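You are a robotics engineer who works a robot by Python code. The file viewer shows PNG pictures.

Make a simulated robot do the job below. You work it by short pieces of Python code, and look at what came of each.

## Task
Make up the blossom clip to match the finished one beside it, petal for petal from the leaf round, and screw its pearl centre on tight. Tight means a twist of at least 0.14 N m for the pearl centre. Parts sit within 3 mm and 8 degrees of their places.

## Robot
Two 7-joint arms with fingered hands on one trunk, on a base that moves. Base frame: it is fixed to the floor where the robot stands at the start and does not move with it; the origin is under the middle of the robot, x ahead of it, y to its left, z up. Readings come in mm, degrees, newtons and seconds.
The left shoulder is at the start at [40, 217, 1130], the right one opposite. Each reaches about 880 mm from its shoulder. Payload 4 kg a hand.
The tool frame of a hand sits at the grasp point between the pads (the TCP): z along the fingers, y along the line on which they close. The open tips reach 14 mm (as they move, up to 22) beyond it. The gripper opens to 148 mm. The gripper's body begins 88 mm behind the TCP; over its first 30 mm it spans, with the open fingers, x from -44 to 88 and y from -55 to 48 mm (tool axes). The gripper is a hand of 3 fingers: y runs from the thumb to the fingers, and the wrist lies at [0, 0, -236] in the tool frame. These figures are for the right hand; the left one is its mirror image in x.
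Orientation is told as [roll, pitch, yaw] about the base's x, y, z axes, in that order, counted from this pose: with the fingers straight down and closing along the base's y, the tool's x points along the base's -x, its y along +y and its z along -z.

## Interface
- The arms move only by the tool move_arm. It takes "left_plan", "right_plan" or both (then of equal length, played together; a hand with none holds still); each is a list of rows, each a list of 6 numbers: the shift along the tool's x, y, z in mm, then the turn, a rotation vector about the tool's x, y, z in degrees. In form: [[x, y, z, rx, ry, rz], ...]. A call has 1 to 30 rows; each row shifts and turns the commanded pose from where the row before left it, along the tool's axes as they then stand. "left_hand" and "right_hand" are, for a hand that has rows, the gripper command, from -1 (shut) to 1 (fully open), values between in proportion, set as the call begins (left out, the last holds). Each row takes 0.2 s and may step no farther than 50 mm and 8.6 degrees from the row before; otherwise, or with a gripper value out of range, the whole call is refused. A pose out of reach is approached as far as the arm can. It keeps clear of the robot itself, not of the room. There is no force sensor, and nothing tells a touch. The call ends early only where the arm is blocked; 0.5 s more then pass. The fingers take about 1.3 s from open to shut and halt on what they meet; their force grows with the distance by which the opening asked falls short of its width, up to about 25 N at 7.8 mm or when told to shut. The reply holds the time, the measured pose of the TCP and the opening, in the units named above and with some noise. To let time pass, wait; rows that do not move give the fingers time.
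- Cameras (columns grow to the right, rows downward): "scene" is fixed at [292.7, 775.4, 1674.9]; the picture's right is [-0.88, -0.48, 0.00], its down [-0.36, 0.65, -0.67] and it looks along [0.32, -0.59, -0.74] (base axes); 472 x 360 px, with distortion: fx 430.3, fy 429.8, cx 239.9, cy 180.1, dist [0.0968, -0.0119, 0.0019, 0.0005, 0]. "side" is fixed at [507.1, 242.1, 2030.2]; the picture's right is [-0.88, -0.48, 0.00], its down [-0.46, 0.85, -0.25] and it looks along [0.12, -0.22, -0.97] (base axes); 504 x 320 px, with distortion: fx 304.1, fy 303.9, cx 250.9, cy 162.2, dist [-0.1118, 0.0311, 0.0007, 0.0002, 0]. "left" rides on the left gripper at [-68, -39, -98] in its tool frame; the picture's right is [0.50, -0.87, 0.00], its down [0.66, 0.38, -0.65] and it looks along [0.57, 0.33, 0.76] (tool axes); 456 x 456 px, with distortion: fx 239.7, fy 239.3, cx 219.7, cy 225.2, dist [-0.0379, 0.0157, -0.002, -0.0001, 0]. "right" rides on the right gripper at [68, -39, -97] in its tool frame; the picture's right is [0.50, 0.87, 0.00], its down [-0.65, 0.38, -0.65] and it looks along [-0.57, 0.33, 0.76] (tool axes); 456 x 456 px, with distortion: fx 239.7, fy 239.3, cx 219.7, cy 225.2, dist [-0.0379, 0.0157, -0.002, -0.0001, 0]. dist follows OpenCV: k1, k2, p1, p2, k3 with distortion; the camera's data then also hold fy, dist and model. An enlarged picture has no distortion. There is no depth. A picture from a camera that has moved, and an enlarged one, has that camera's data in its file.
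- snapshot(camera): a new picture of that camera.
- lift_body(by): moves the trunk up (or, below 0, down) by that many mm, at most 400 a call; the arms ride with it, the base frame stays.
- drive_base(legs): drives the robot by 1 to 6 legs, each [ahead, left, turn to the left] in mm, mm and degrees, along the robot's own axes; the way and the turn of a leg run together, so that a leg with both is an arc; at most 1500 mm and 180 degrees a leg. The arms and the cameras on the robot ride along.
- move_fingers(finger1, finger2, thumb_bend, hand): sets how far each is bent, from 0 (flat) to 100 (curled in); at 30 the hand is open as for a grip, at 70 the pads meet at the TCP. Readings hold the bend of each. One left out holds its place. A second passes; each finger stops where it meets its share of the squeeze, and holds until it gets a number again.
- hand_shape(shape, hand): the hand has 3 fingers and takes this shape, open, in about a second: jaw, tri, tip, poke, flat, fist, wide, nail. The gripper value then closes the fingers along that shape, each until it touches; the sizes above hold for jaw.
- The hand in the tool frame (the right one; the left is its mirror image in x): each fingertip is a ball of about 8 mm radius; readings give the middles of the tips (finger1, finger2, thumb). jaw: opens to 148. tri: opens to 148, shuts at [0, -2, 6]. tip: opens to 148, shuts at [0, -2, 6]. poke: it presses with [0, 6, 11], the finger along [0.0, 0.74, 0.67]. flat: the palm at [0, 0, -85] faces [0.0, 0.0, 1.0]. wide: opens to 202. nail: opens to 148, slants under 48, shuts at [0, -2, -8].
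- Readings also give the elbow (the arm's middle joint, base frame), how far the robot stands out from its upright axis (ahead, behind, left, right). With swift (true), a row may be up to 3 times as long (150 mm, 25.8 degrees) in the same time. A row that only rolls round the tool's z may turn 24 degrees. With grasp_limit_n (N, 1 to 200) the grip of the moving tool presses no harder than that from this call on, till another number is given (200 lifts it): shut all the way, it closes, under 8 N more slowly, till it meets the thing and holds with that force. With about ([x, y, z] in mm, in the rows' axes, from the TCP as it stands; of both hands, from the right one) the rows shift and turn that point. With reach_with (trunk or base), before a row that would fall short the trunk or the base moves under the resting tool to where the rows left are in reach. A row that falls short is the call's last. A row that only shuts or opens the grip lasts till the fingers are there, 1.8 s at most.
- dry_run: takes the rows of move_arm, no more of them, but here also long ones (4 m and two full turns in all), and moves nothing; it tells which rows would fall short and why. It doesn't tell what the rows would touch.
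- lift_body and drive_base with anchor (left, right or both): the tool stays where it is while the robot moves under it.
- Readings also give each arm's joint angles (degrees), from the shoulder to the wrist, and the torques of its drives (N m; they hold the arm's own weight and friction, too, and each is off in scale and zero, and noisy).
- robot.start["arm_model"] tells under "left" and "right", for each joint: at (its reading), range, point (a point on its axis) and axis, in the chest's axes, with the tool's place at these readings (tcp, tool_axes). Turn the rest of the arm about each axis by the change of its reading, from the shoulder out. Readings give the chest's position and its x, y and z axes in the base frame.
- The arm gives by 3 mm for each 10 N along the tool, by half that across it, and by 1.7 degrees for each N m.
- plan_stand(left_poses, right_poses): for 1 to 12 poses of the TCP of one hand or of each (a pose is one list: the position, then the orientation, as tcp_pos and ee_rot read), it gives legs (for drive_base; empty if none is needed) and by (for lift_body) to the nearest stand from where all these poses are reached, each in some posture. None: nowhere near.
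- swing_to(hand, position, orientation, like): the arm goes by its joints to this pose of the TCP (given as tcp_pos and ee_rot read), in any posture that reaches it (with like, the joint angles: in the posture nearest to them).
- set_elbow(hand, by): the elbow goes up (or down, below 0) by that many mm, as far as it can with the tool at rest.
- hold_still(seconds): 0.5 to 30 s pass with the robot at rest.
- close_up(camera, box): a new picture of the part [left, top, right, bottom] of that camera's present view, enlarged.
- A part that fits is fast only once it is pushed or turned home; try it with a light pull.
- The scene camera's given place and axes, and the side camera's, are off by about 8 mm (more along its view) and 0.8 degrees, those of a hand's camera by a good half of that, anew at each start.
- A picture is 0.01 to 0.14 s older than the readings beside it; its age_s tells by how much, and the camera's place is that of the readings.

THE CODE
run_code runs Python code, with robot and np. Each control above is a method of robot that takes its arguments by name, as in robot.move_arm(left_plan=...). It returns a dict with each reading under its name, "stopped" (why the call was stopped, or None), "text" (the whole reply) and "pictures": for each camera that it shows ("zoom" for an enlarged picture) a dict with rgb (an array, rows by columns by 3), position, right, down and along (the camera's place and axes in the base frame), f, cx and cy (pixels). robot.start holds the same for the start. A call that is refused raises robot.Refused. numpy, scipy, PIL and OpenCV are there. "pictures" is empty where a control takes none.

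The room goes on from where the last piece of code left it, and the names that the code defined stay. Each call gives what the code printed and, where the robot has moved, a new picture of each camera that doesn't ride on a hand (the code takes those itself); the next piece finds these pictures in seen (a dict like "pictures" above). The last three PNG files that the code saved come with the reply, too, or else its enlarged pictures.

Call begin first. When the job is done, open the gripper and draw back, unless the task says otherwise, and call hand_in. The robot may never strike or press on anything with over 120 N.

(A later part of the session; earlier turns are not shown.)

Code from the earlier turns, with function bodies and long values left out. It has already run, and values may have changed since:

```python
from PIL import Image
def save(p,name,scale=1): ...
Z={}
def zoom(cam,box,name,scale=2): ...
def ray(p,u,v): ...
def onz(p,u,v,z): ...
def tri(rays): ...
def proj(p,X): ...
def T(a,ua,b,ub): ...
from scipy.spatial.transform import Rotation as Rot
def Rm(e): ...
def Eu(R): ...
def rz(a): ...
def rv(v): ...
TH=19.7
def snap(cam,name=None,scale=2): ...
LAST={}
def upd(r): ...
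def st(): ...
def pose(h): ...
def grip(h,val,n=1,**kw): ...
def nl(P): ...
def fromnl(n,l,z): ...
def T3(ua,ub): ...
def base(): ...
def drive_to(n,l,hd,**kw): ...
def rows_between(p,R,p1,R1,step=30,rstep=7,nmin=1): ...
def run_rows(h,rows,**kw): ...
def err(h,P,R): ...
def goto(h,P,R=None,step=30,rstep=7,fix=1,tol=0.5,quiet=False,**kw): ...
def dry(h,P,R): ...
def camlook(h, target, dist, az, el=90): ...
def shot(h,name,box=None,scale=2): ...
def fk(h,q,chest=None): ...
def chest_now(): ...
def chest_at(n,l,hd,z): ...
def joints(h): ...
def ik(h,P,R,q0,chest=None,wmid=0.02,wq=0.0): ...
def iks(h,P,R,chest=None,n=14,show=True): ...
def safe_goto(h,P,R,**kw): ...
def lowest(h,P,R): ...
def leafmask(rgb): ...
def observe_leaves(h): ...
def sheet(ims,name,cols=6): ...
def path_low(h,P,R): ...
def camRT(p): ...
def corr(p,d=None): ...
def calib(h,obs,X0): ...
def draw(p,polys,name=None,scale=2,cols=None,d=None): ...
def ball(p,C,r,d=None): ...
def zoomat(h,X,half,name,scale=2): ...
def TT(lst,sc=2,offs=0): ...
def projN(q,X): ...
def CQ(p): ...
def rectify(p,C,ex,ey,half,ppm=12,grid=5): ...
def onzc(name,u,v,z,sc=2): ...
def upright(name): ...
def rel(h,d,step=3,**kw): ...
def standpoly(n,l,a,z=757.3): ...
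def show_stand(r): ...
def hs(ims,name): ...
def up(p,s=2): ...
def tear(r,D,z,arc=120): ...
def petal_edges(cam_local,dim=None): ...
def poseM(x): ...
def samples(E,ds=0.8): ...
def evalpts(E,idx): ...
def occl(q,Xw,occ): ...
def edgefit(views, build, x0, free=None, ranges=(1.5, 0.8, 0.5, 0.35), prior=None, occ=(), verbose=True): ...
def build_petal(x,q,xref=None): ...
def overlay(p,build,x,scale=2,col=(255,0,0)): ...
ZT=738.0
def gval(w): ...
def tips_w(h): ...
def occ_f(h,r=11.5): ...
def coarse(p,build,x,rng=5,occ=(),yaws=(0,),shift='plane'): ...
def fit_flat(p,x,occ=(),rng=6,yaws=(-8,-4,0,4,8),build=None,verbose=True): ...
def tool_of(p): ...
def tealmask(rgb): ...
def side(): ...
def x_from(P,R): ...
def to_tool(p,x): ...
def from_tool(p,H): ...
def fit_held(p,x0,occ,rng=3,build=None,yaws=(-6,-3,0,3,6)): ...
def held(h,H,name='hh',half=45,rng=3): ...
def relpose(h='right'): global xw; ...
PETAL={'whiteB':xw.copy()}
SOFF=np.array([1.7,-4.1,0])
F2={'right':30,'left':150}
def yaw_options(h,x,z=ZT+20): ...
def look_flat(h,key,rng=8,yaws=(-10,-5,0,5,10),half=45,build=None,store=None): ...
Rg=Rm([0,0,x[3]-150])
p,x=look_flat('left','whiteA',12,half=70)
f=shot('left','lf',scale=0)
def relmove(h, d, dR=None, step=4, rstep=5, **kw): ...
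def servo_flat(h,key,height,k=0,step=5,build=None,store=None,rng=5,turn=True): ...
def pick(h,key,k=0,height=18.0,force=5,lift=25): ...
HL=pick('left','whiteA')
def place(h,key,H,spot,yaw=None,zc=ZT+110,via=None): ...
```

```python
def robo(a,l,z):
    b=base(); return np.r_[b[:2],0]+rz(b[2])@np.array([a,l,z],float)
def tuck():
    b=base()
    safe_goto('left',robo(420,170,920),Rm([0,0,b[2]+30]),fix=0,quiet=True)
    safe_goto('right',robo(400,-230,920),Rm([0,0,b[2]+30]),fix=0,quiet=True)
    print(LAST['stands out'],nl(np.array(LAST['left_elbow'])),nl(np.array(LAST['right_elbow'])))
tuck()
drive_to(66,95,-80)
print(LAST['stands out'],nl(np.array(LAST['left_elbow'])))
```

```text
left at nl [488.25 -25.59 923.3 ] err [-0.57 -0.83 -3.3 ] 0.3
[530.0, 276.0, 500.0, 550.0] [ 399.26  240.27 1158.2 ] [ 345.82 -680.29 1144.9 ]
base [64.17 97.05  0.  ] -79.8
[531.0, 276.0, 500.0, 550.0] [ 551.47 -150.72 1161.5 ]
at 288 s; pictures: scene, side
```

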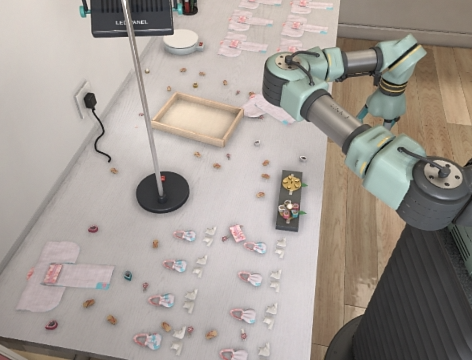

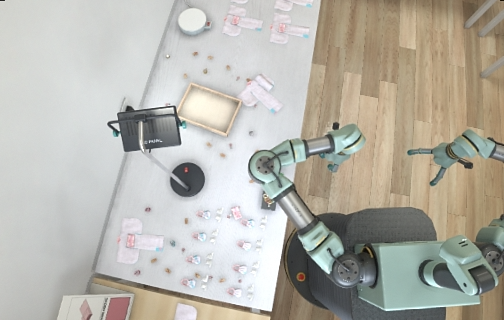

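```python
p,R=pose('left'); safe_goto('left',p+[0,0,40],R,fix=0,quiet=True)
upd(robot.lift_body(by=-85)); print(LAST['chest position'],nl(np.array(LAST['left_elbow'])))
drive_to(180,97,-79.8)
print(nl(np.array(LAST['left_elbow'])),nl(pose('left')[0]))
shot('left','lf')
for k in['teal','pinkA','pinkB']:
    print(k)
    for o in yaw_options('left',PETAL[k]): print(o)
```

```text
[29.6, 109.4, 1042.8] [ 551.14 -146.89 1102.4 ]
base [181.75  96.16   0.  ] -79.6
[ 666.84 -148.9  1103.1 ] [ 422.69 -286.13  877.9 ]
teal
(0, -151, array([ -31.,  128.,  -75.,   95., -133.,  -39., -133.]), np.float64(0.0), 19)
(0, 209, array([ 20., 122., -83.,  95., -58.,  44.,  93.]), np.float64(0.0), 25)
(120, -31, array([  42.,  121.,  -88.,   95.,  -81.,   58., -140.]), np.float64(0.0), 26)
(-120, 89, array([ 26., 121., -84.,  95., -65.,  47., -24.]), np.float64(0.0), 26)
pinkA
(0, 102, array([  35.,   90.,  -49.,   45., -110.,   96.,  -32.]), np.float64(0.0), 43)
(120, -138, array([ -59.,  118.,  -44.,   45., -142.,  -72.,  -76.]), np.float64(0.0), 7)
(120, 222, array([  35.,   90.,  -48.,   45., -110.,   96.,   88.]), np.float64(0.0), 43)
(-120, -18, array([  37.,   90.,  -51.,   45., -110.,   96., -152.]), np.float64(0.1), 20)
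pinkB
(0, 119, array([  46.,  108., -112.,   44.,  -49.,   74.,  -45.]), np.float64(0.0), 35)
(120, -121, array([ -28.,  102.,  -98.,   44., -119.,  -77.,  -90.]), np.float64(0.0), 38)
(120, 239, array([  28.,  106., -112.,   44.,  -28.,   71.,   68.]), np.float64(0.1), 35)
(-120, -1, array([  73.,  112., -109.,   44.,  -84.,   85., -159.]), np.float64(0.0), 13)
at 293 s; pictures: scene, side, lf.png
```

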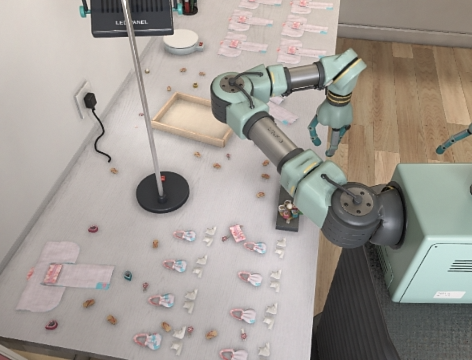

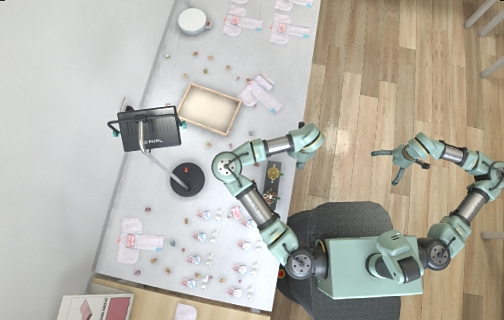

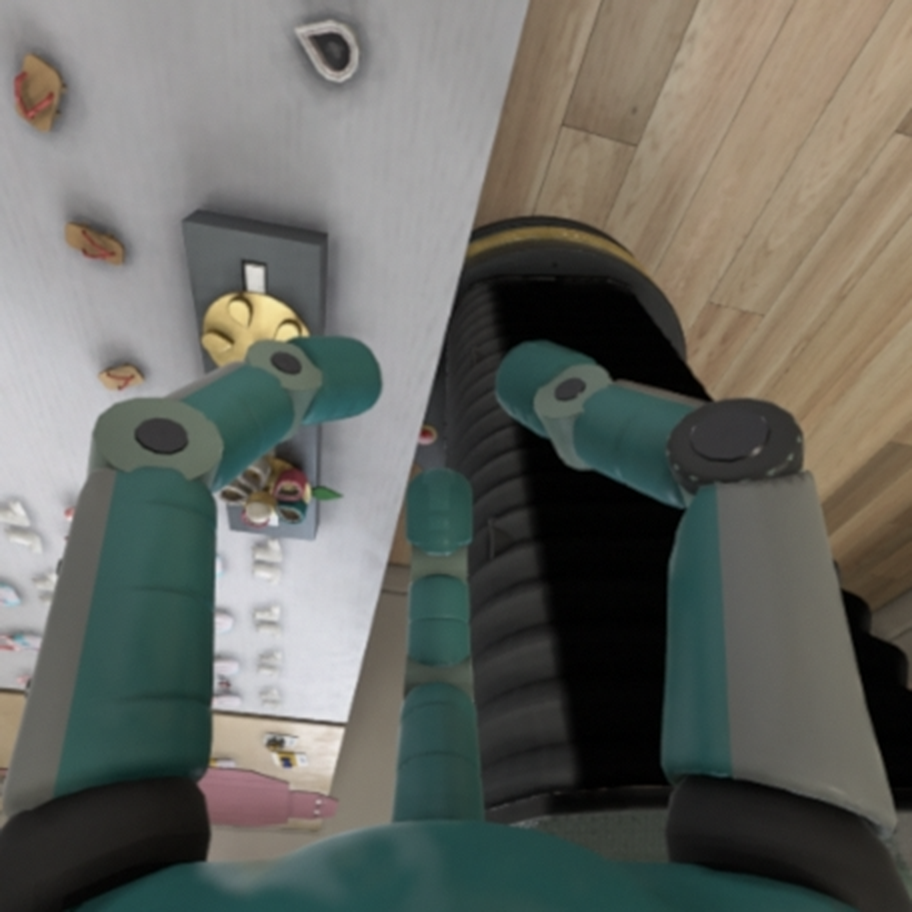

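```python
def route(h,pts,yaw1=None,z=ZT+110,step=30):
    y0=LAST[h+'_ee_rot'][2]
    if yaw1 is None: yaw1=y0
    for i,(n,l) in enumerate(pts):
        y=y0+(yaw1-y0)*(i+1)/len(pts)
        if safe_goto(h,fromnl(n,l,z),Rm([0,0,y]),fix=0,quiet=True,step=step) is None: return False
        print((n,l),'elbow',nl(np.array(LAST[h+'_elbow'])).round(),joints(h))
    return True
y0=LAST['left_ee_rot'][2]; x=PETAL['teal']; n_,l_,_=nl(x[:3])
yaw=y0+((x[3]-150-120)-y0+180)%360-180; print(y0,yaw)
if route('left',[(590,-220),(700,-50),(790,70),(n_,l_)],yaw):
    safe_goto('left',np.r_[x[:2],ZT+70],Rm([0,0,yaw]))
    p,x=look_flat('left','teal',14,half=70,yaws=(-15,-10,-5,0,5,10,15))
    f=shot('left','lf',scale=0); hs([overlay(p,build_petal,x),up(f)],'o.png')
```

```text
-29.6 59.78051067696245
(590, -220) elbow [ 753.    6. 1068.] [ 100.1   69.8  -93.9  122.2 -121.2  113.3  -22.2]
(700, -50) elbow [ 747.  220. 1027.] [ 102.6  104.8  -90.3  130.9 -129.3  125.6  -32.6]
left at nl [790.83  73.09 849.5 ] err [ 0.27 -3.19 -1.5 ] 0.36
(790, 70) elbow [ 687.  329. 1028.] [  96.4  123.4  -84.   117.3 -132.9  127.2  -43.8]
(np.float64(877.9693986892266), np.float64(120.94129636434808)) elbow [ 692.  321. 1030.] [  95.2  122.1  -83.    95.9 -136.9  126.9  -41.4]
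left at nl [876.59 120.99 808.1 ] err [ 1.31  0.42 -0.1 ] 0.1
fit [781.86 410.41 738.   -27.84   0.     0.  ] n [(142, 142)] med 0.031
at 303 s; pictures: scene, side, o.png
```

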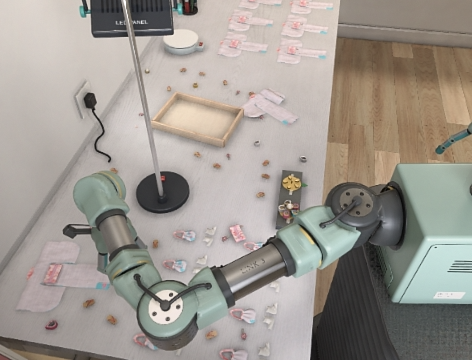

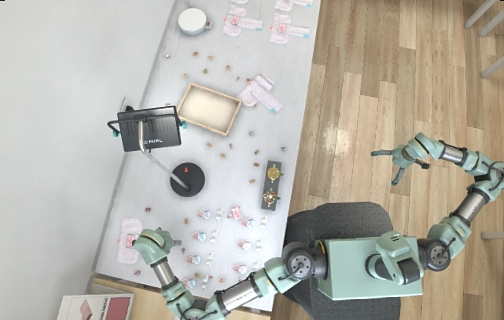

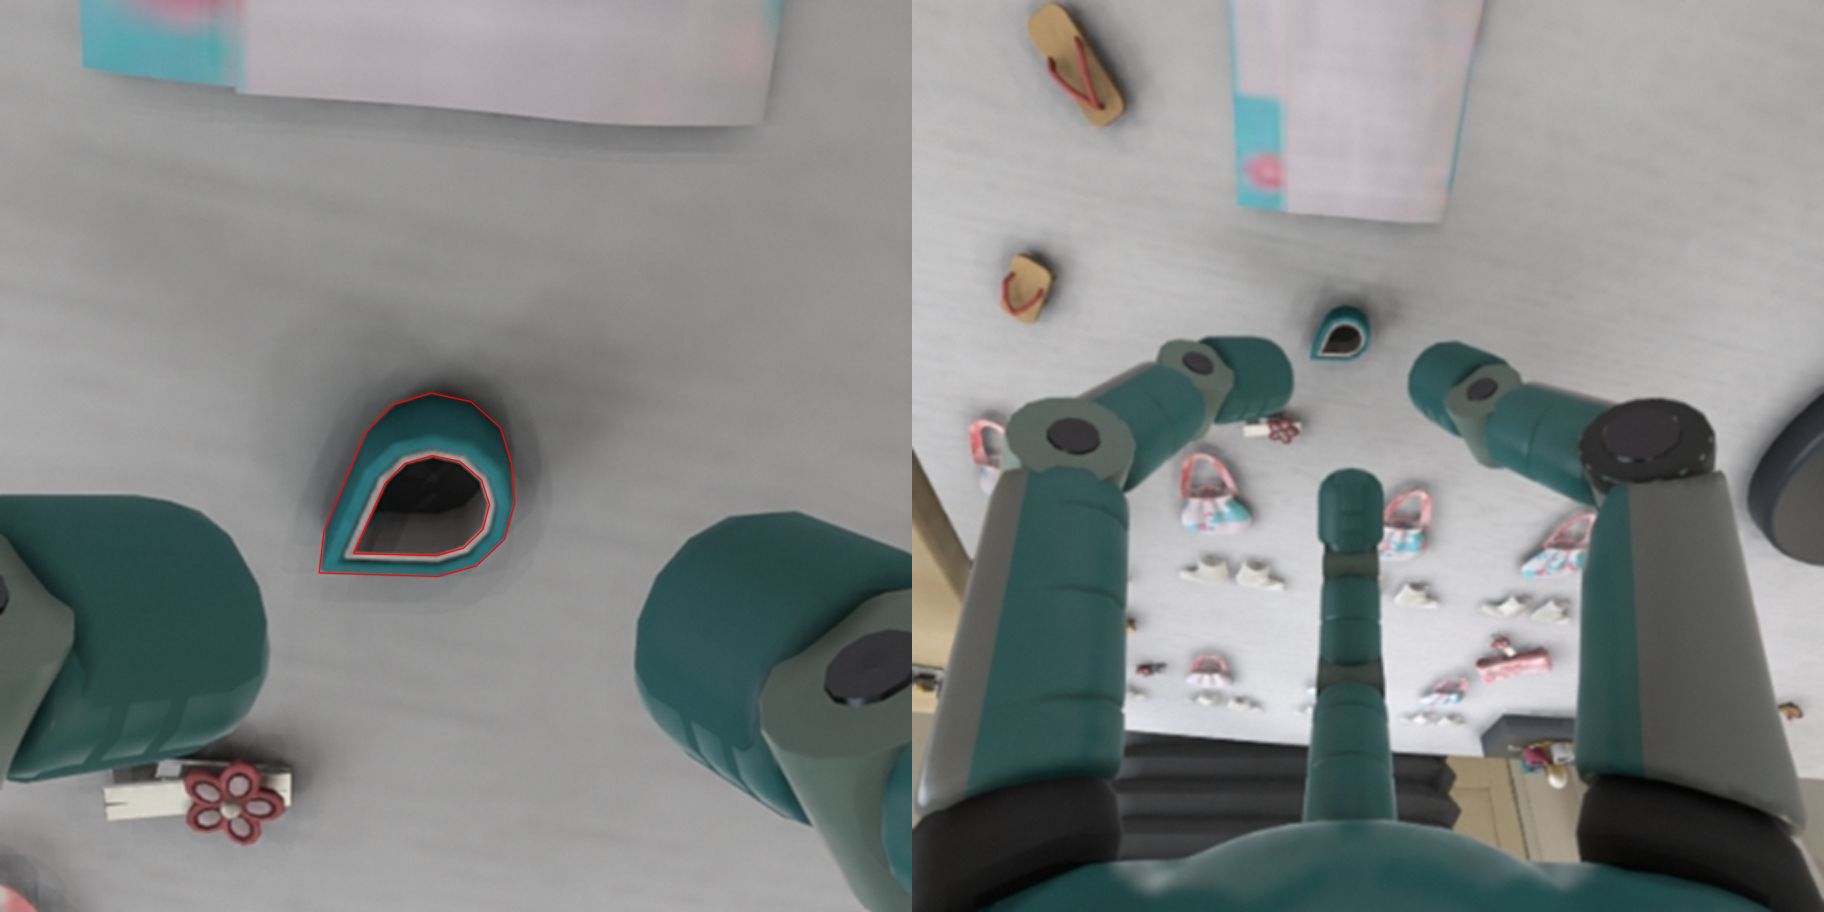

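```python
grip('left',gval(33))
HL=pick('left','teal',k=-120,force=3)
```

```text
fit [781.92 410.25 738.   -27.82   0.     0.  ] n [(142, 142)] med 0.041
  servo d [ -3.26   1.3  -34.4 ] zfit 737.2 turn [0.1  0.01 2.34]
fit [782.08 410.68 738.   -27.67   0.     0.  ] n [(142, 142)] med 0.039
  servo d [ -0.07   0.45 -12.28] zfit 738.1 turn [ 0.04 -0.17  0.43]
fit [780.17 411.74 738.   -27.91   0.     0.  ] n [(142, 142)] med 0.053
  servo d [ 0.2   0.37 -5.56] zfit 739.0 turn [-0.35  0.11 -0.13]
fit [780.95 410.11 738.   -27.77   0.     0.  ] n [(142, 142)] med 0.056
  before closing [ 0.25  0.33 18.22]
  width 12.7 [[-12.6, 6.9, 5.4], [13.5, 7.8, 6.7], [0.4, -11.8, 5.9]]
fit [777.48 411.49 740.57 -29.88   1.31   0.3 ] n [(61, 142)] med 0.022
  in tool [ 0.58  3.7  15.49] yaw -87.7 up [ 0.03 -0.   -1.  ]
fit [776.56 412.07 765.39 -27.96  -3.58   1.66] n [(64, 142)] med 0.021
  in tool [ 1.35  3.78 16.04] yaw -89.6 up [-0.06 -0.03 -1.  ]
  width 12.2
at 309 s; pictures: scene, side, o.png
```

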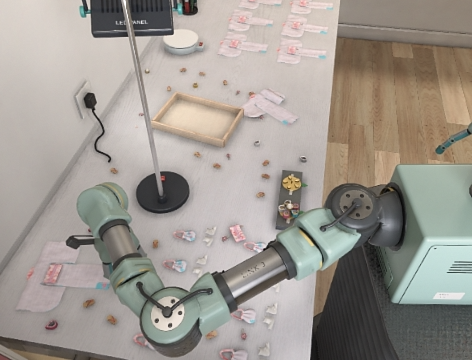

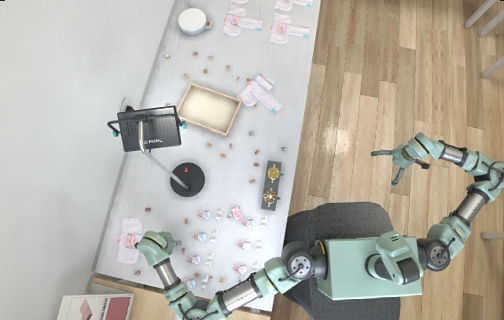

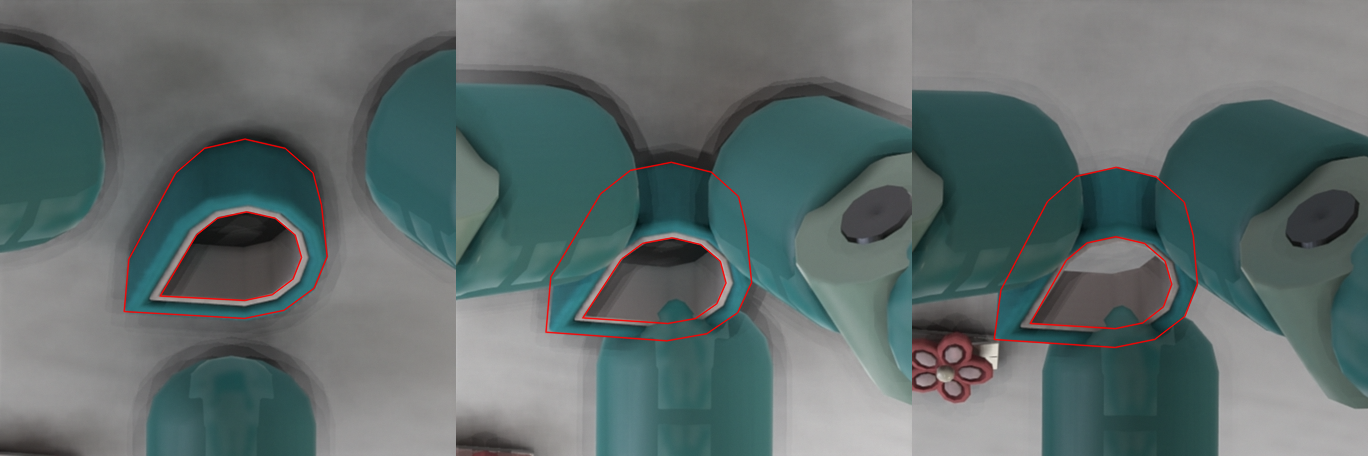

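```python
rel('left',[0,0,-24.5],5); grip('left',gval(33)); rel('left',[0,0,6],5)
PETAL['teal'][:2]=[778,411.5]
servo_flat('left','teal',24,-120); servo_flat('left','teal',17.8,-120,step=3)
p,x=look_flat('left','teal',3,(0,)); Pt,Rt=tool_of(p); print('  before closing',Pt-x[:3]); ims=[overlay(p,build_petal,x,1)]
H=(np.array([0,0,17.5]),to_tool(p,x)[1])
r=grip('left',gval(18),grasp_limit_n=3); print('  width',r['left_gripper_width'],r['left_fingertips'])
p,x,H=held('left',H); ims.append(overlay(p,build_petal,x,1))
rel('left',[0,0,6],3); print('  width',LAST['left_gripper_width'])
p,x,H=held('left',H); ims.append(overlay(p,build_petal,x,1))
hs(ims,'o.png')
```

```text
fit [776.43 411.16 738.   -31.16   0.     0.  ] n [(142, 142)] med 0.063
  servo d [-3.43  0.24  0.34] zfit 739.1 turn [ 0.38 -0.16 -3.42]
fit [776.21 411.88 738.   -31.38   0.     0.  ] n [(142, 142)] med 0.052
  servo d [-0.58  0.63 -6.83] zfit 739.3 turn [-0.26  0.04  0.02]
fit [777.45 411.31 738.   -31.12   0.     0.  ] n [(142, 142)] med 0.059
  before closing [-0.1   1.1  17.66]
  width 19.8 [[-13.7, 7.3, 4.8], [12.7, 8.7, 4.6], [-0.3, -15.1, 5.2]]
fit [776.89 412.61 739.16 -32.86   0.27   0.91] n [(87, 142)] med 0.036
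  in tool [-0.13  0.82 16.21] yaw -88.2 up [ 0.   -0.01 -1.  ]
  width 19.8
fit [775.61 412.31 745.45 -32.52   0.73   1.55] n [(86, 142)] med 0.035
  in tool [-0.25  0.89 15.73] yaw -88.6 up [ 0.01 -0.03 -1.  ]
at 318 s; pictures: scene, side, o.png
```

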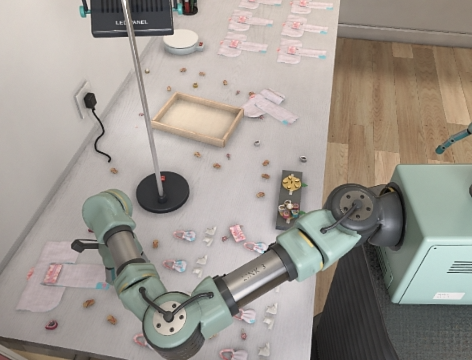

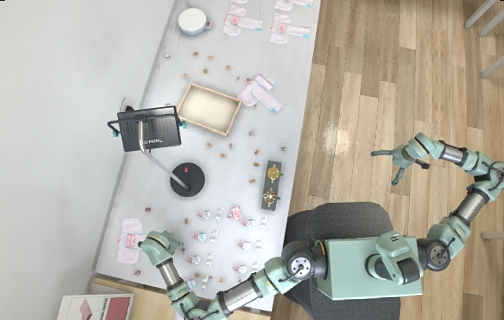

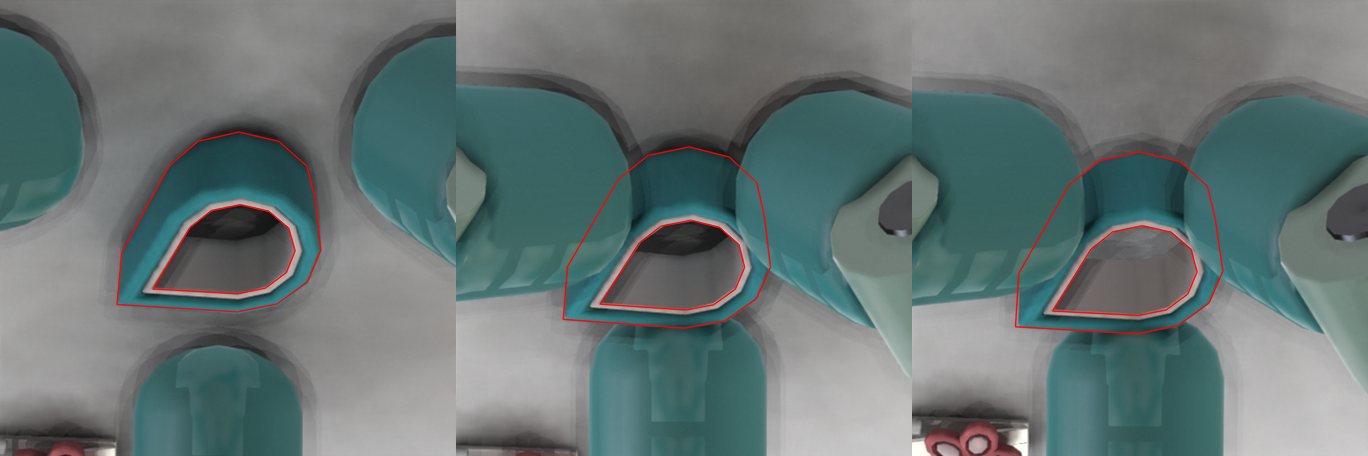

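```python
def carry_back(key,H,pts,spot,yaw):
    p,R=pose('left'); goto('left',np.r_[p[:2],ZT+110],R,step=15,fix=0,quiet=True)
    p,x,H=held('left',H)
    if not route('left',pts+[spot],yaw,step=22): return
    place('left',key,H,fromnl(*spot,0)); print(nl(PETAL[key][:3]),PETAL[key][3]-TH)
carry_back('teal',H,[(790,70),(700,-50),(590,-220)],(475,-428),0)
```

```text
left at nl [872.82 126.48 848.  ] err [-2.4 -0.8  0. ] 0.2
fit [777.2  413.91 832.69 -34.72   1.54   1.58] n [(73, 142)] med 0.046
  in tool [-0.67  0.98 15.49] yaw -86.4 up [ 0.03 -0.02 -1.  ]
left at nl [788.31  69.32 849.2 ] err [ 1.37  1.21 -1.2 ] 0.1
(790, 70) elbow [ 690.  322. 1021.] [  98.5  122.9  -84.4  117.8 -135.   129.7  -37.7]
(700, -50) elbow [ 743.  222. 1023.] [ 104.3  104.8  -91.4  130.5 -129.9  126.9  -19.2]
(590, -220) elbow [ 756.   10. 1076.] [ 101.9   70.   -96.8  123.3 -120.7  111.3    1.7]
(475, -428) elbow [ 625. -191. 1088.] [  98.1   32.4  -96.9   82.3 -117.2  107.   -14.6]
fit [ 589.41 -242.67  752.78  -91.58   -2.24    1.96] n [(95, 142)] med 0.036
  in tool [ 0.43  1.2  17.18] yaw -88.4 up [-0.04 -0.03 -1.  ]
fit [ 588.91 -241.3   738.    -92.4     0.      0.  ] n [(142, 142)] med 0.047
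[ 473.1  -425.69  738.  ] -112.09786337748614
at 338 s; pictures: scene, side, o.png
```

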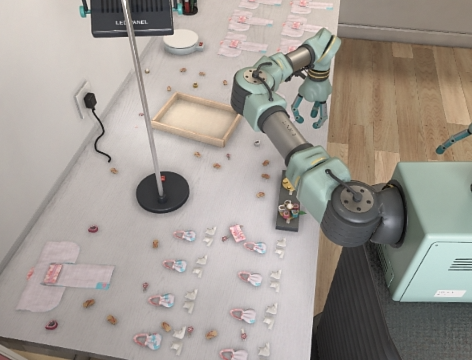

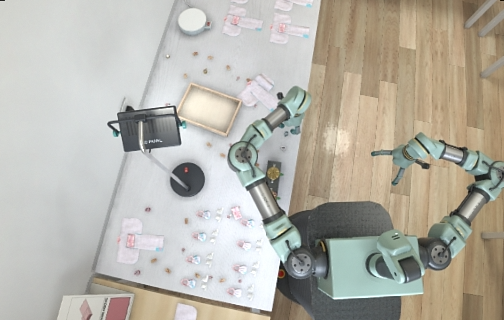

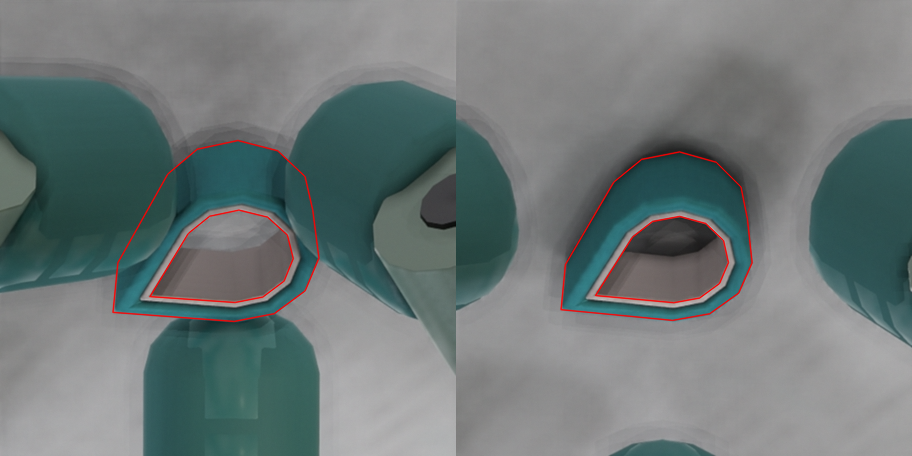

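```python
def pick(h,key,k=0,height=17.8,width=17,lift=20,first=True):
    if first: servo_flat(h,key,36,k,step=10)
    servo_flat(h,key,24,k)
    p,x=servo_flat(h,key,height,k,step=3)
    p,x=look_flat(h,key,3,(0,)); Pt,Rt=tool_of(p); print('  before closing',Pt-x[:3]); ims=[overlay(p,build_petal,x,1)]
    r=grip(h,gval(width),grasp_limit_n=4); print('  width',r[h+'_gripper_width'],r[h+'_fingertips'])
    H=(np.array([0,0,height-1]),to_tool(p,x)[1])
    p,x,H=held(h,H); ims.append(overlay(p,build_petal,x,1))
    rel(h,[0,0,lift],5)
    p,x,H=held(h,H); ims.append(overlay(p,build_petal,x,1)); print('  width',LAST[h+'_gripper_width'])
    hs(ims,'o.png'); return H
y0=LAST['left_ee_rot'][2]; x=PETAL['pinkA']; n_,l_,_=nl(x[:3])
yaw=y0+((x[3]-150)-y0+180)%360-180; print(y0,yaw)
if route('left',[(590,-220),(700,-50),(800,70),(930,70),(n_,l_)],yaw):
    safe_goto('left',np.r_[x[:2],ZT+70],Rm([0,0,yaw]))
    p,x=look_flat('left','pinkA',14,half=70,yaws=(-15,-10,-5,0,5,10,15))
    f=shot('left','lf',scale=0); hs([overlay(p,build_petal,x),up(f)],'o.png')
```

```text
0.2 72.832427985616
left at nl [ 592.51 -221.81  847.6 ] err [-2.97  0.86  0.4 ] 0.55
(590, -220) elbow [ 754.    9. 1077.] [ 102.2   70.1  -97.3  122.5 -120.5  111.1    0.4]
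left at nl [697.14 -50.03 848.7 ] err [ 2.68  0.99 -0.7 ] 0.27
(700, -50) elbow [ 745.  221. 1024.] [ 105.1  104.4  -91.1  130.6 -130.4  128.8  -20. ]
left at nl [801.91  70.83 848.8 ] err [-1.52 -1.42 -0.8 ] 0.24
(800, 70) elbow [ 688.  323. 1023.] [  95.8  122.3  -82.1  114.7 -133.7  128.8  -39.9]
left at nl [928.97  72.38 849.4 ] err [ 1.77 -1.9  -1.4 ] 0.25
(930, 70) elbow [ 725.  263. 1044.] [  88.9  111.4  -80.    81.4 -133.4  122.5  -44. ]
left at nl [1009.89    1.14  845.7 ] err [-1.17  1.03  2.3 ] 0.49
(np.float64(1009.1336627164557), np.float64(2.5000541796546587)) elbow [ 765.  137. 1048.] [  83.6   90.5  -72.5   46.4 -139.4  121.2  -43.7]
left at nl [1010.46    1.25  808.8 ] err [-1.67  0.73 -0.8 ] 0.23
fit [ 948.03  343.69  738.   -126.02    0.      0.  ] n [(142, 142)] med 0.031
at 350 s; pictures: scene, side, o.png
```

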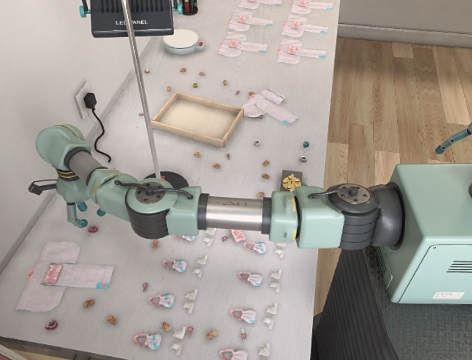

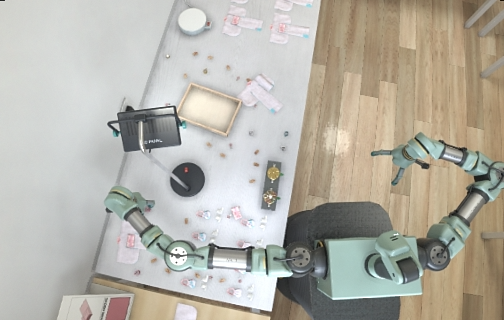

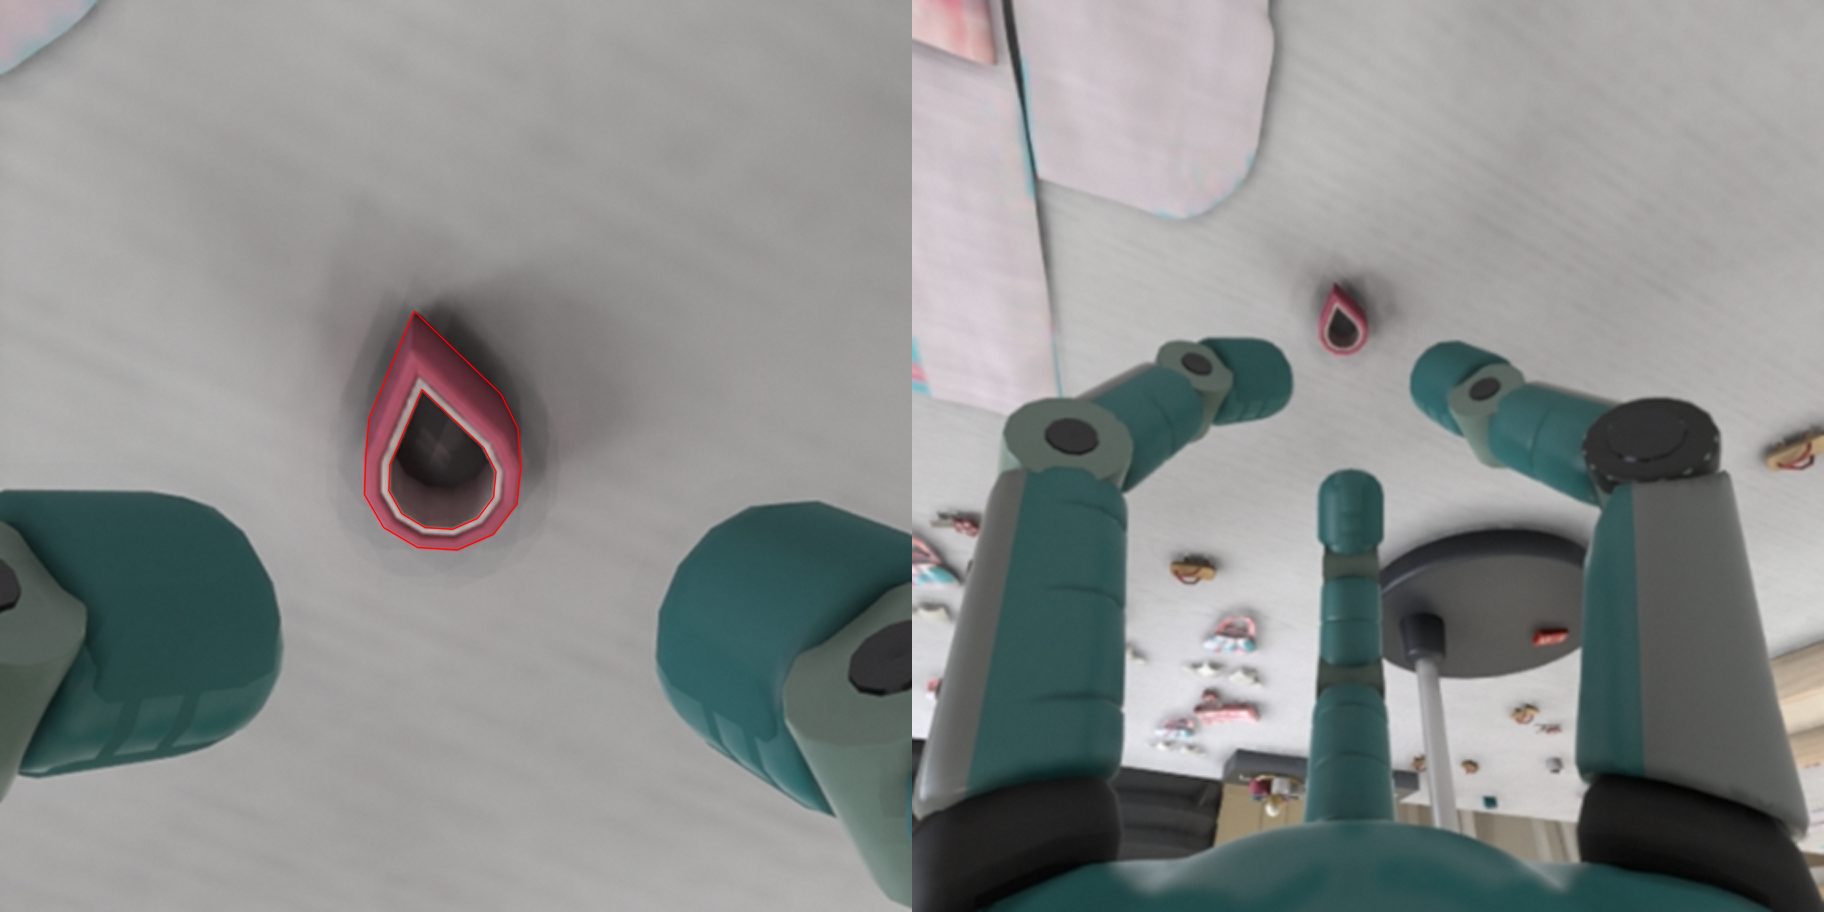

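```python
HL=pick('left','pinkA')
```

```text
fit [ 948.01  343.66  738.   -126.02    0.      0.  ] n [(142, 142)] med 0.028
  servo d [ -3.07   2.33 -35.73] zfit 738.5 turn [ 0.19  0.11 10.96]
fit [ 947.59  342.71  738.   -126.06    0.      0.  ] n [(142, 142)] med 0.026
  servo d [ -1.9   -0.23 -10.78] zfit 738.2 turn [ 0.05 -0.25 -0.09]
fit [ 946.26  344.13  738.   -126.      0.      0.  ] n [(142, 142)] med 0.029
  servo d [-0.04  0.77 -6.27] zfit 738.0 turn [ 0.1  -0.12 -0.02]
fit [ 946.48  342.59  738.   -126.09    0.      0.  ] n [(142, 142)] med 0.047
  before closing [ 0.15  0.24 19.  ]
  width 19.4 [[-13.4, 7.8, 4.9], [11.7, 7.1, 3.8], [0.2, -15.4, 5.1]]
fit [ 945.06  344.64  739.55 -133.25   -1.11   -1.41] n [(98, 142)] med 0.016
  in tool [-1.2   1.78 17.5 ] yaw 37.2 up [-0.01 -0.04 -1.  ]
fit [ 944.85  345.85  758.9  -134.43   -2.06   -1.46] n [(92, 142)] med 0.026
  in tool [-1.56  1.89 17.64] yaw 38.3 up [-0.   -0.05 -1.  ]
  width 18.9
at 356 s; pictures: scene, side, o.png
```

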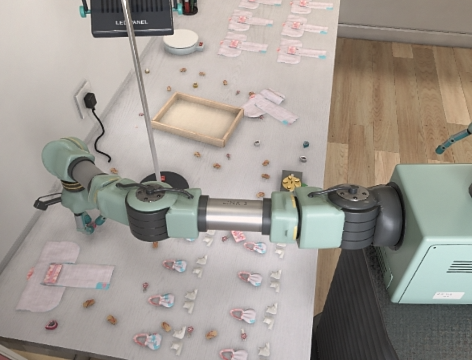

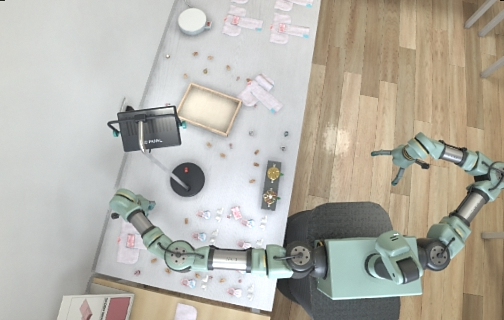

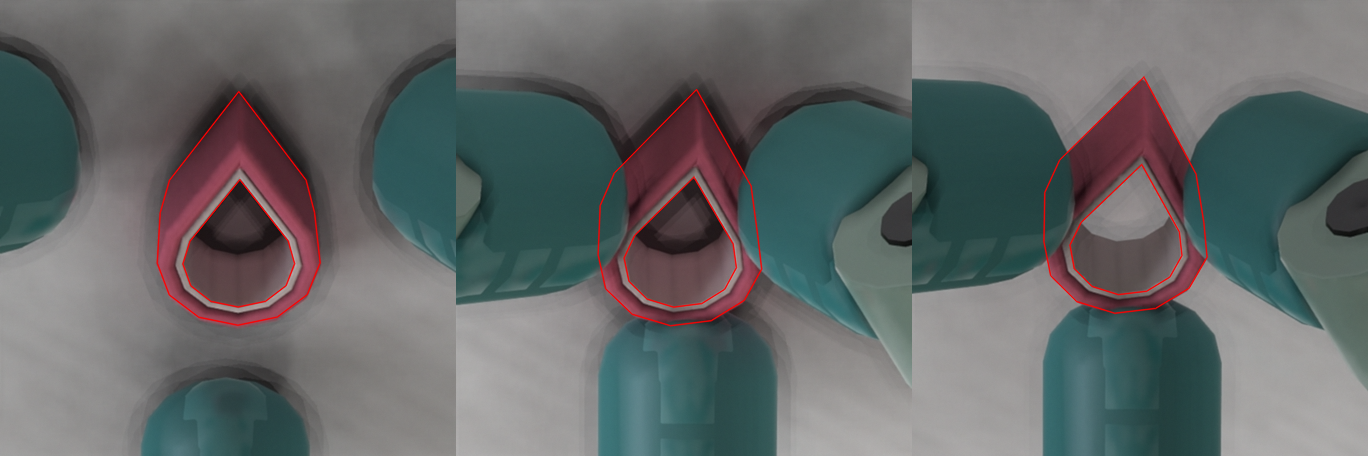

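```python
carry_back('pinkA',HL,[(930,70),(800,70),(700,-50),(590,-220)],(550,-395),0)
Image.open('o.png').save('o1.png')
y0=LAST['left_ee_rot'][2]; x=PETAL['pinkB']; n_,l_,_=nl(x[:3])
yaw=y0+((x[3]-150)-y0+180)%360-180; print(y0,yaw)
if route('left',[(590,-220),(700,-50),(820,70),(930,170),(n_,l_)],yaw):
    safe_goto('left',np.r_[x[:2],ZT+70],Rm([0,0,yaw]))
    p,x=look_flat('left','pinkB',14,half=70,yaws=(-15,-10,-5,0,5,10,15))
    f=shot('left','lf',scale=0); hs([overlay(p,build_petal,x),up(f)],'o.png')
```

```text
left at nl [1006.65    4.53  850.2 ] err [-0.4  0.2 -2.2] 0.14
fit [ 944.63  344.72  831.52 -134.26   -1.52   -1.17] n [(92, 142)] med 0.024
  in tool [-1.53  1.84 17.76] yaw 38.2 up [-0.   -0.04 -1.  ]
left at nl [928.94  70.8  845.4 ] err [ 1.27 -0.4   2.6 ] 0.17
(930, 70) elbow [ 726.  263. 1068.] [  79.6  111.8  -77.7   81.  -124.3  114.2  -30.7]
left at nl [800.07  71.91 849.5 ] err [ 0.58 -1.82 -1.5 ] 0.22
(800, 70) elbow [ 684.  328. 1063.] [  84.8  123.5  -79.7  115.2 -123.1  115.4  -25.9]
left at nl [699.14 -52.45 848.9 ] err [-0.02  2.59 -0.9 ] 0.17
(700, -50) elbow [ 745.  224. 1055.] [  85.1  104.6  -76.3  130.2 -123.1  118.   -10.2]
left at nl [ 591.85 -218.6   845.  ] err [-1.27 -1.94  3.  ] 0.52
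(590, -220) elbow [ 756.    5. 1043.] [  84.5   69.9  -76.4  123.6 -129.3  121.5   -1.4]
(550, -395) elbow [ 677. -145. 1056.] [  90.6   43.2  -84.    87.1 -130.3  118.8  -26.1]
fit [ 650.46 -184.63  750.51  140.94   -1.78   -6.76] n [(91, 142)] med 0.026
  in tool [-1.39  1.72 17.72] yaw 39.2 up [-0.07 -0.1  -0.99]
fit [ 649.19 -185.66  738.    141.84    0.      0.  ] n [(142, 142)] med 0.037
[ 548.61 -393.63  738.  ] 122.14226798703633
0.2 89.47061998210535
left at nl [ 589.96 -221.22  846.1 ] err [-0.37  1.16  1.9 ] 0.49
(590, -220) elbow [ 756.    4. 1042.] [  87.5   69.8  -78.2  122.7 -127.4  121.3   -0.6]
(700, -50) elbow [ 740.  227. 1057.] [  84.1  105.3  -76.   130.2 -123.   117.2   -8.1]
left at nl [818.33  71.   845.4 ] err [ 1.91 -0.38  2.6 ] 0.14
(820, 70) elbow [ 690.  322. 1068.] [  83.1  122.4  -80.3  111.1 -122.   112.6  -23.7]
left at nl [927.79 170.84 850.7 ] err [ 2.36 -0.05 -2.7 ] 0.24
(930, 170) elbow [ 689.  318. 1082.] [  79.3  122.5  -81.    79.9 -120.1  110.7  -36.3]
(np.float64(995.2634270608229), np.float64(261.8455816905237)) elbow [ 714.  278. 1078.] [  74.4  115.   -81.3   43.9 -117.6  110.7  -46.9]
left at nl [994.44 262.65 807.4 ] err [ 1.04 -0.48  0.6 ] 0.2
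fit [ 845.33  582.78  738.   -121.94    0.      0.  ] n [(142, 142)] med 0.022
at 390 s; pictures: scene, side, o1.png, o.png
```

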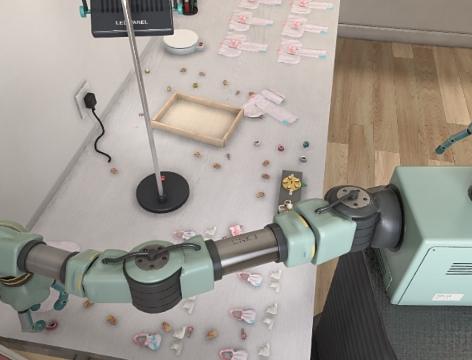

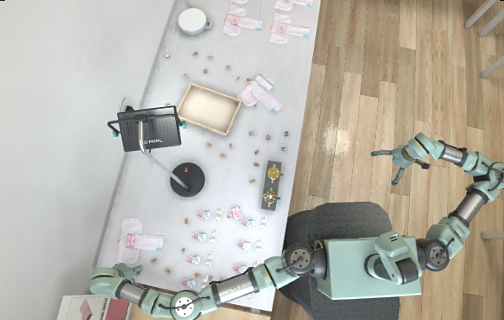

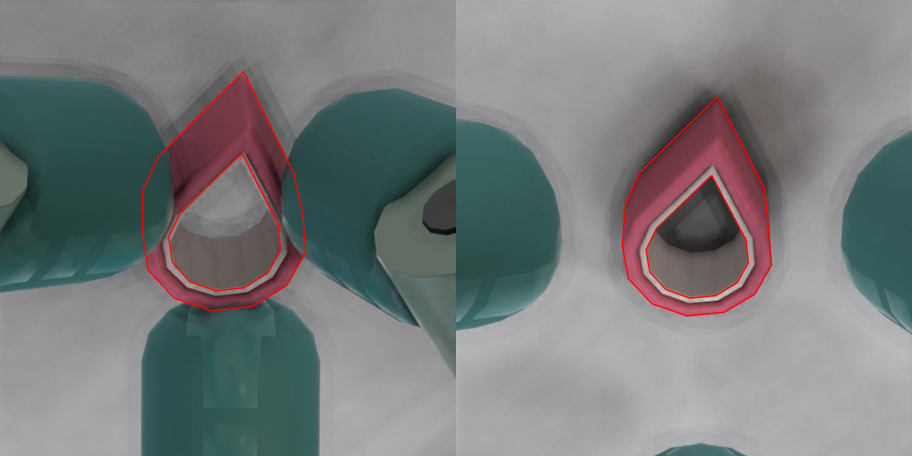

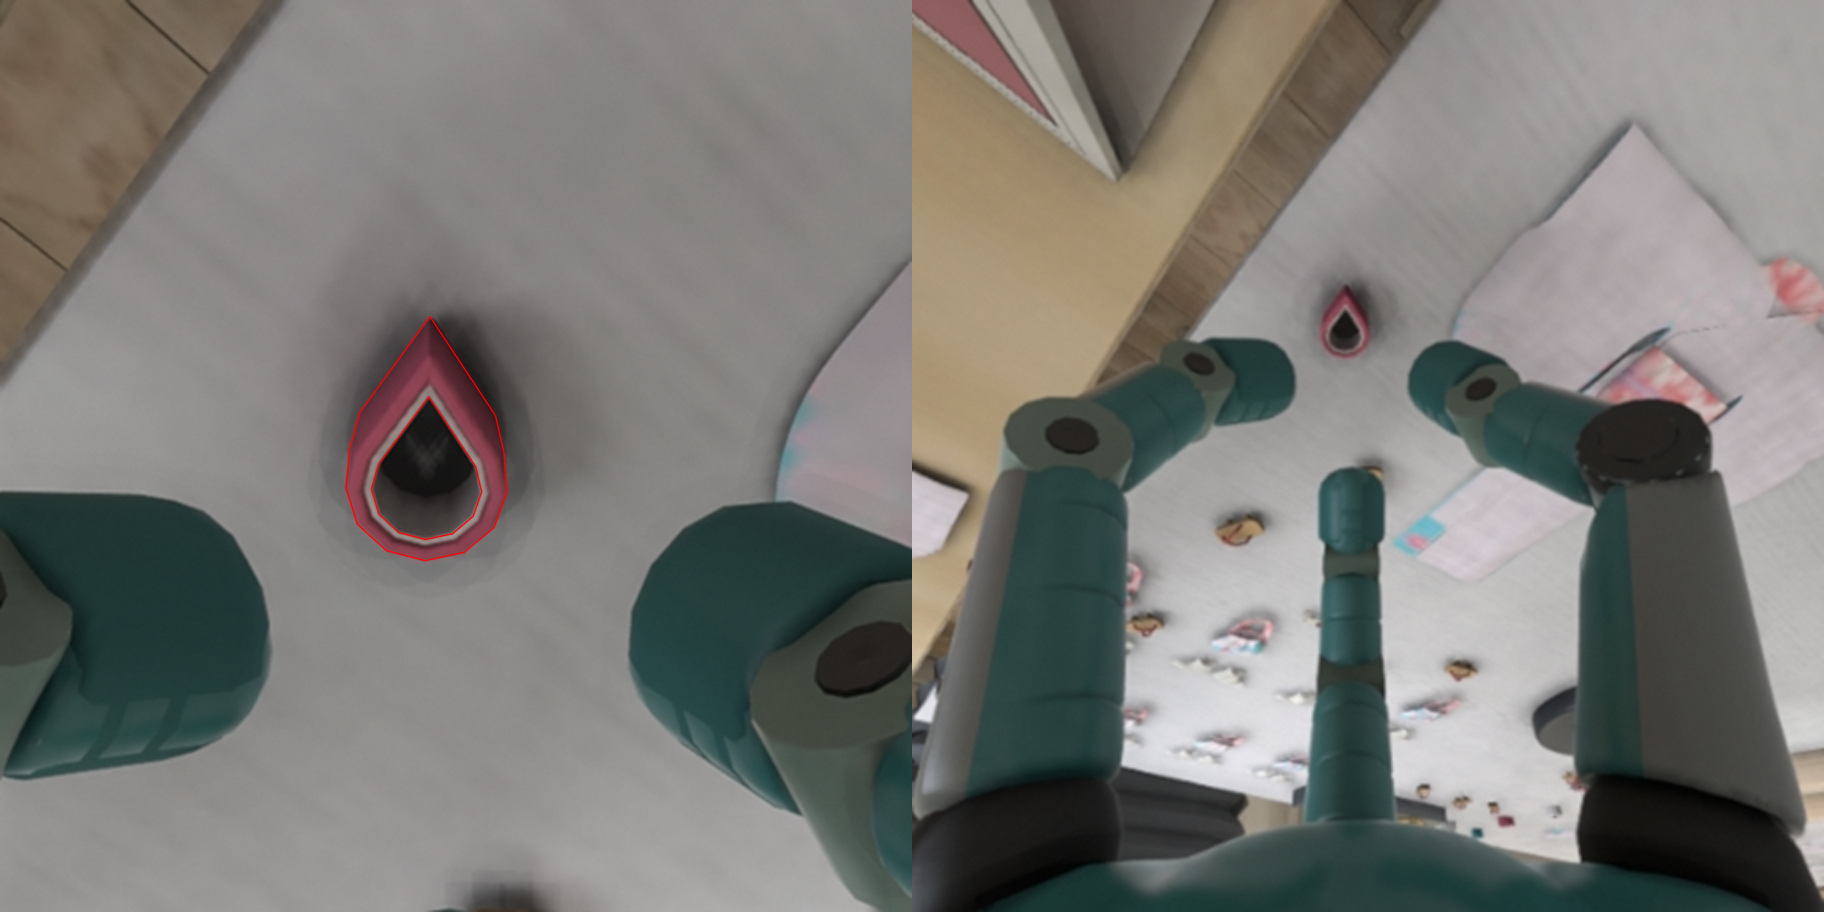

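```python
print(nl(onzc('lf',1118-912,180,738)),nl(CQ(Z['lf'])['position']))
HL=pick('left','pinkB',height=17.3)
```

```text
[984.64 348.51 738.  ] [1055.4   315.15  903.79]
fit [ 845.35  582.75  738.   -122.09    0.      0.  ] n [(142, 142)] med 0.017
  servo d [ -3.28   0.96 -34.05] zfit 738.2 turn [ 0.17 -0.02 -1.67]
fit [ 844.78  581.37  738.   -122.53    0.      0.  ] n [(142, 142)] med 0.034
  servo d [  1.29  -0.4  -11.58] zfit 739.2 turn [-0.02 -0.08 -0.61]
fit [ 845.27  582.51  738.   -122.5     0.      0.  ] n [(142, 142)] med 0.038
  servo d [-0.88  0.2  -6.07] zfit 738.9 turn [-0.27  0.28  0.33]
fit [ 845.96  584.02  738.   -122.29    0.      0.  ] n [(141, 142)] med 0.035
  before closing [ 0.42 -1.17 17.31]
  width 19.3 [[-13.8, 7.9, 5.4], [13.0, 7.8, 4.5], [0.2, -14.7, 4.2]]
fit [ 844.78  583.75  738.84 -123.87    0.4     0.2 ] n [(98, 142)] med 0.02
  in tool [-0.82  1.58 16.47] yaw 31.5 up [-0.    0.01 -1.  ]
fit [ 843.13  583.01  757.82 -124.59   -0.67   -1.38] n [(99, 142)] med 0.026
  in tool [-0.59  1.8  17.47] yaw 32.3 up [-0.02 -0.02 -1.  ]
  width 16.8
at 396 s; pictures: scene, side, o.png
```

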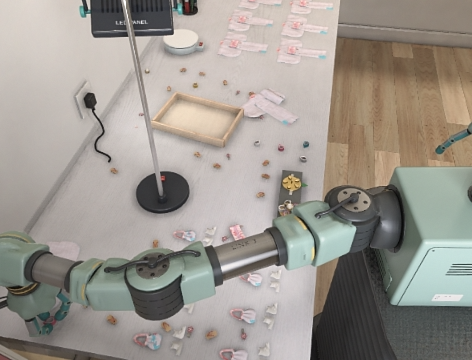

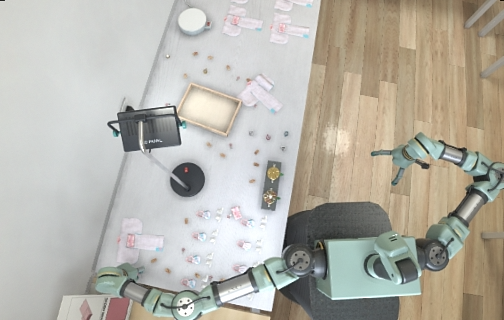

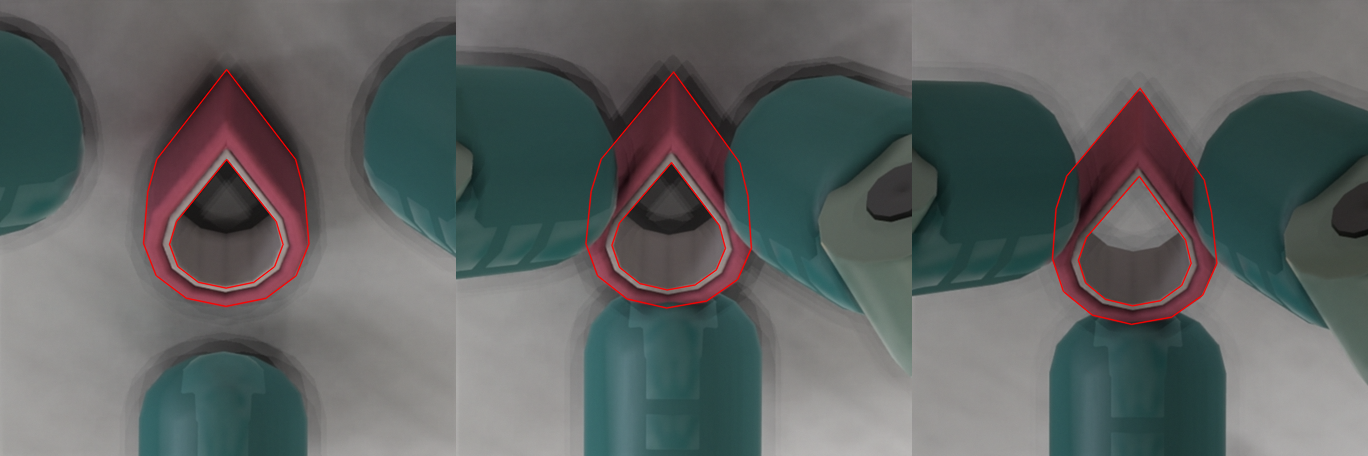

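```python
print(nl(onzc('t2',770,423,740)+SOFF),nl(onzc('t2',824,375,740)+SOFF))
carry_back('pinkB',HL,[(930,170),(820,70),(700,-50),(590,-220)],(468,-497),0)
zoom('side',[170,45,300,215],'chk',2)
```

```text
[ 539.76 -513.75  740.  ] [ 503.71 -560.07  740.  ]
fit [ 842.31  582.83  829.61 -124.34   -1.9    -1.49] n [(108, 142)] med 0.032
  in tool [-0.44  1.97 18.19] yaw 31.9 up [-0.01 -0.04 -1.  ]
(930, 170) elbow [ 690.  318. 1091.] [  73.6  122.8  -80.    79.6 -114.2  106.1  -36.1]
left at nl [817.69  66.24 846.4 ] err [0.91 4.32 1.6 ] 0.28
(820, 70) elbow [ 690.  319. 1090.] [  77.   122.5  -78.5  111.3 -117.5  106.4  -21.6]
left at nl [702.31 -46.57 850.8 ] err [-1.02 -4.01 -2.8 ] 0.22
(700, -50) elbow [ 740.  232. 1076.] [  74.2  106.7  -68.4  130.2 -119.3  112.3   -6.9]
left at nl [ 589.2  -221.27  849.8 ] err [ 0.33  1.46 -1.8 ] 0.51
(590, -220) elbow [ 755.   -0. 1027.] [  77.2   68.4  -65.9  123.  -133.6  128.7   -5.2]
left at nl [ 467.57 -495.41  844.9 ] err [ 0.94 -1.35  3.1 ] 0.46
(468, -497) elbow [ 567. -234. 1050.] [  89.6   20.9  -80.7   58.1 -136.3  119.9  -33.7]
left at nl [ 467.77 -497.82  849.5 ] err [-1.   2.2 -1.5] 0.0
fit [ 609.07 -309.74  752.03  149.75    0.5    -4.19] n [(108, 142)] med 0.03
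  in tool [-0.29  1.56 17.97] yaw 30.6 up [-0.07 -0.03 -1.  ]
fit [ 608.19 -308.49  738.    149.18    0.      0.  ] n [(142, 142)] med 0.031
[ 468.6  -495.45  738.  ] 129.47725786651557
at 420 s; pictures: scene, side, o.png, chk.png
```

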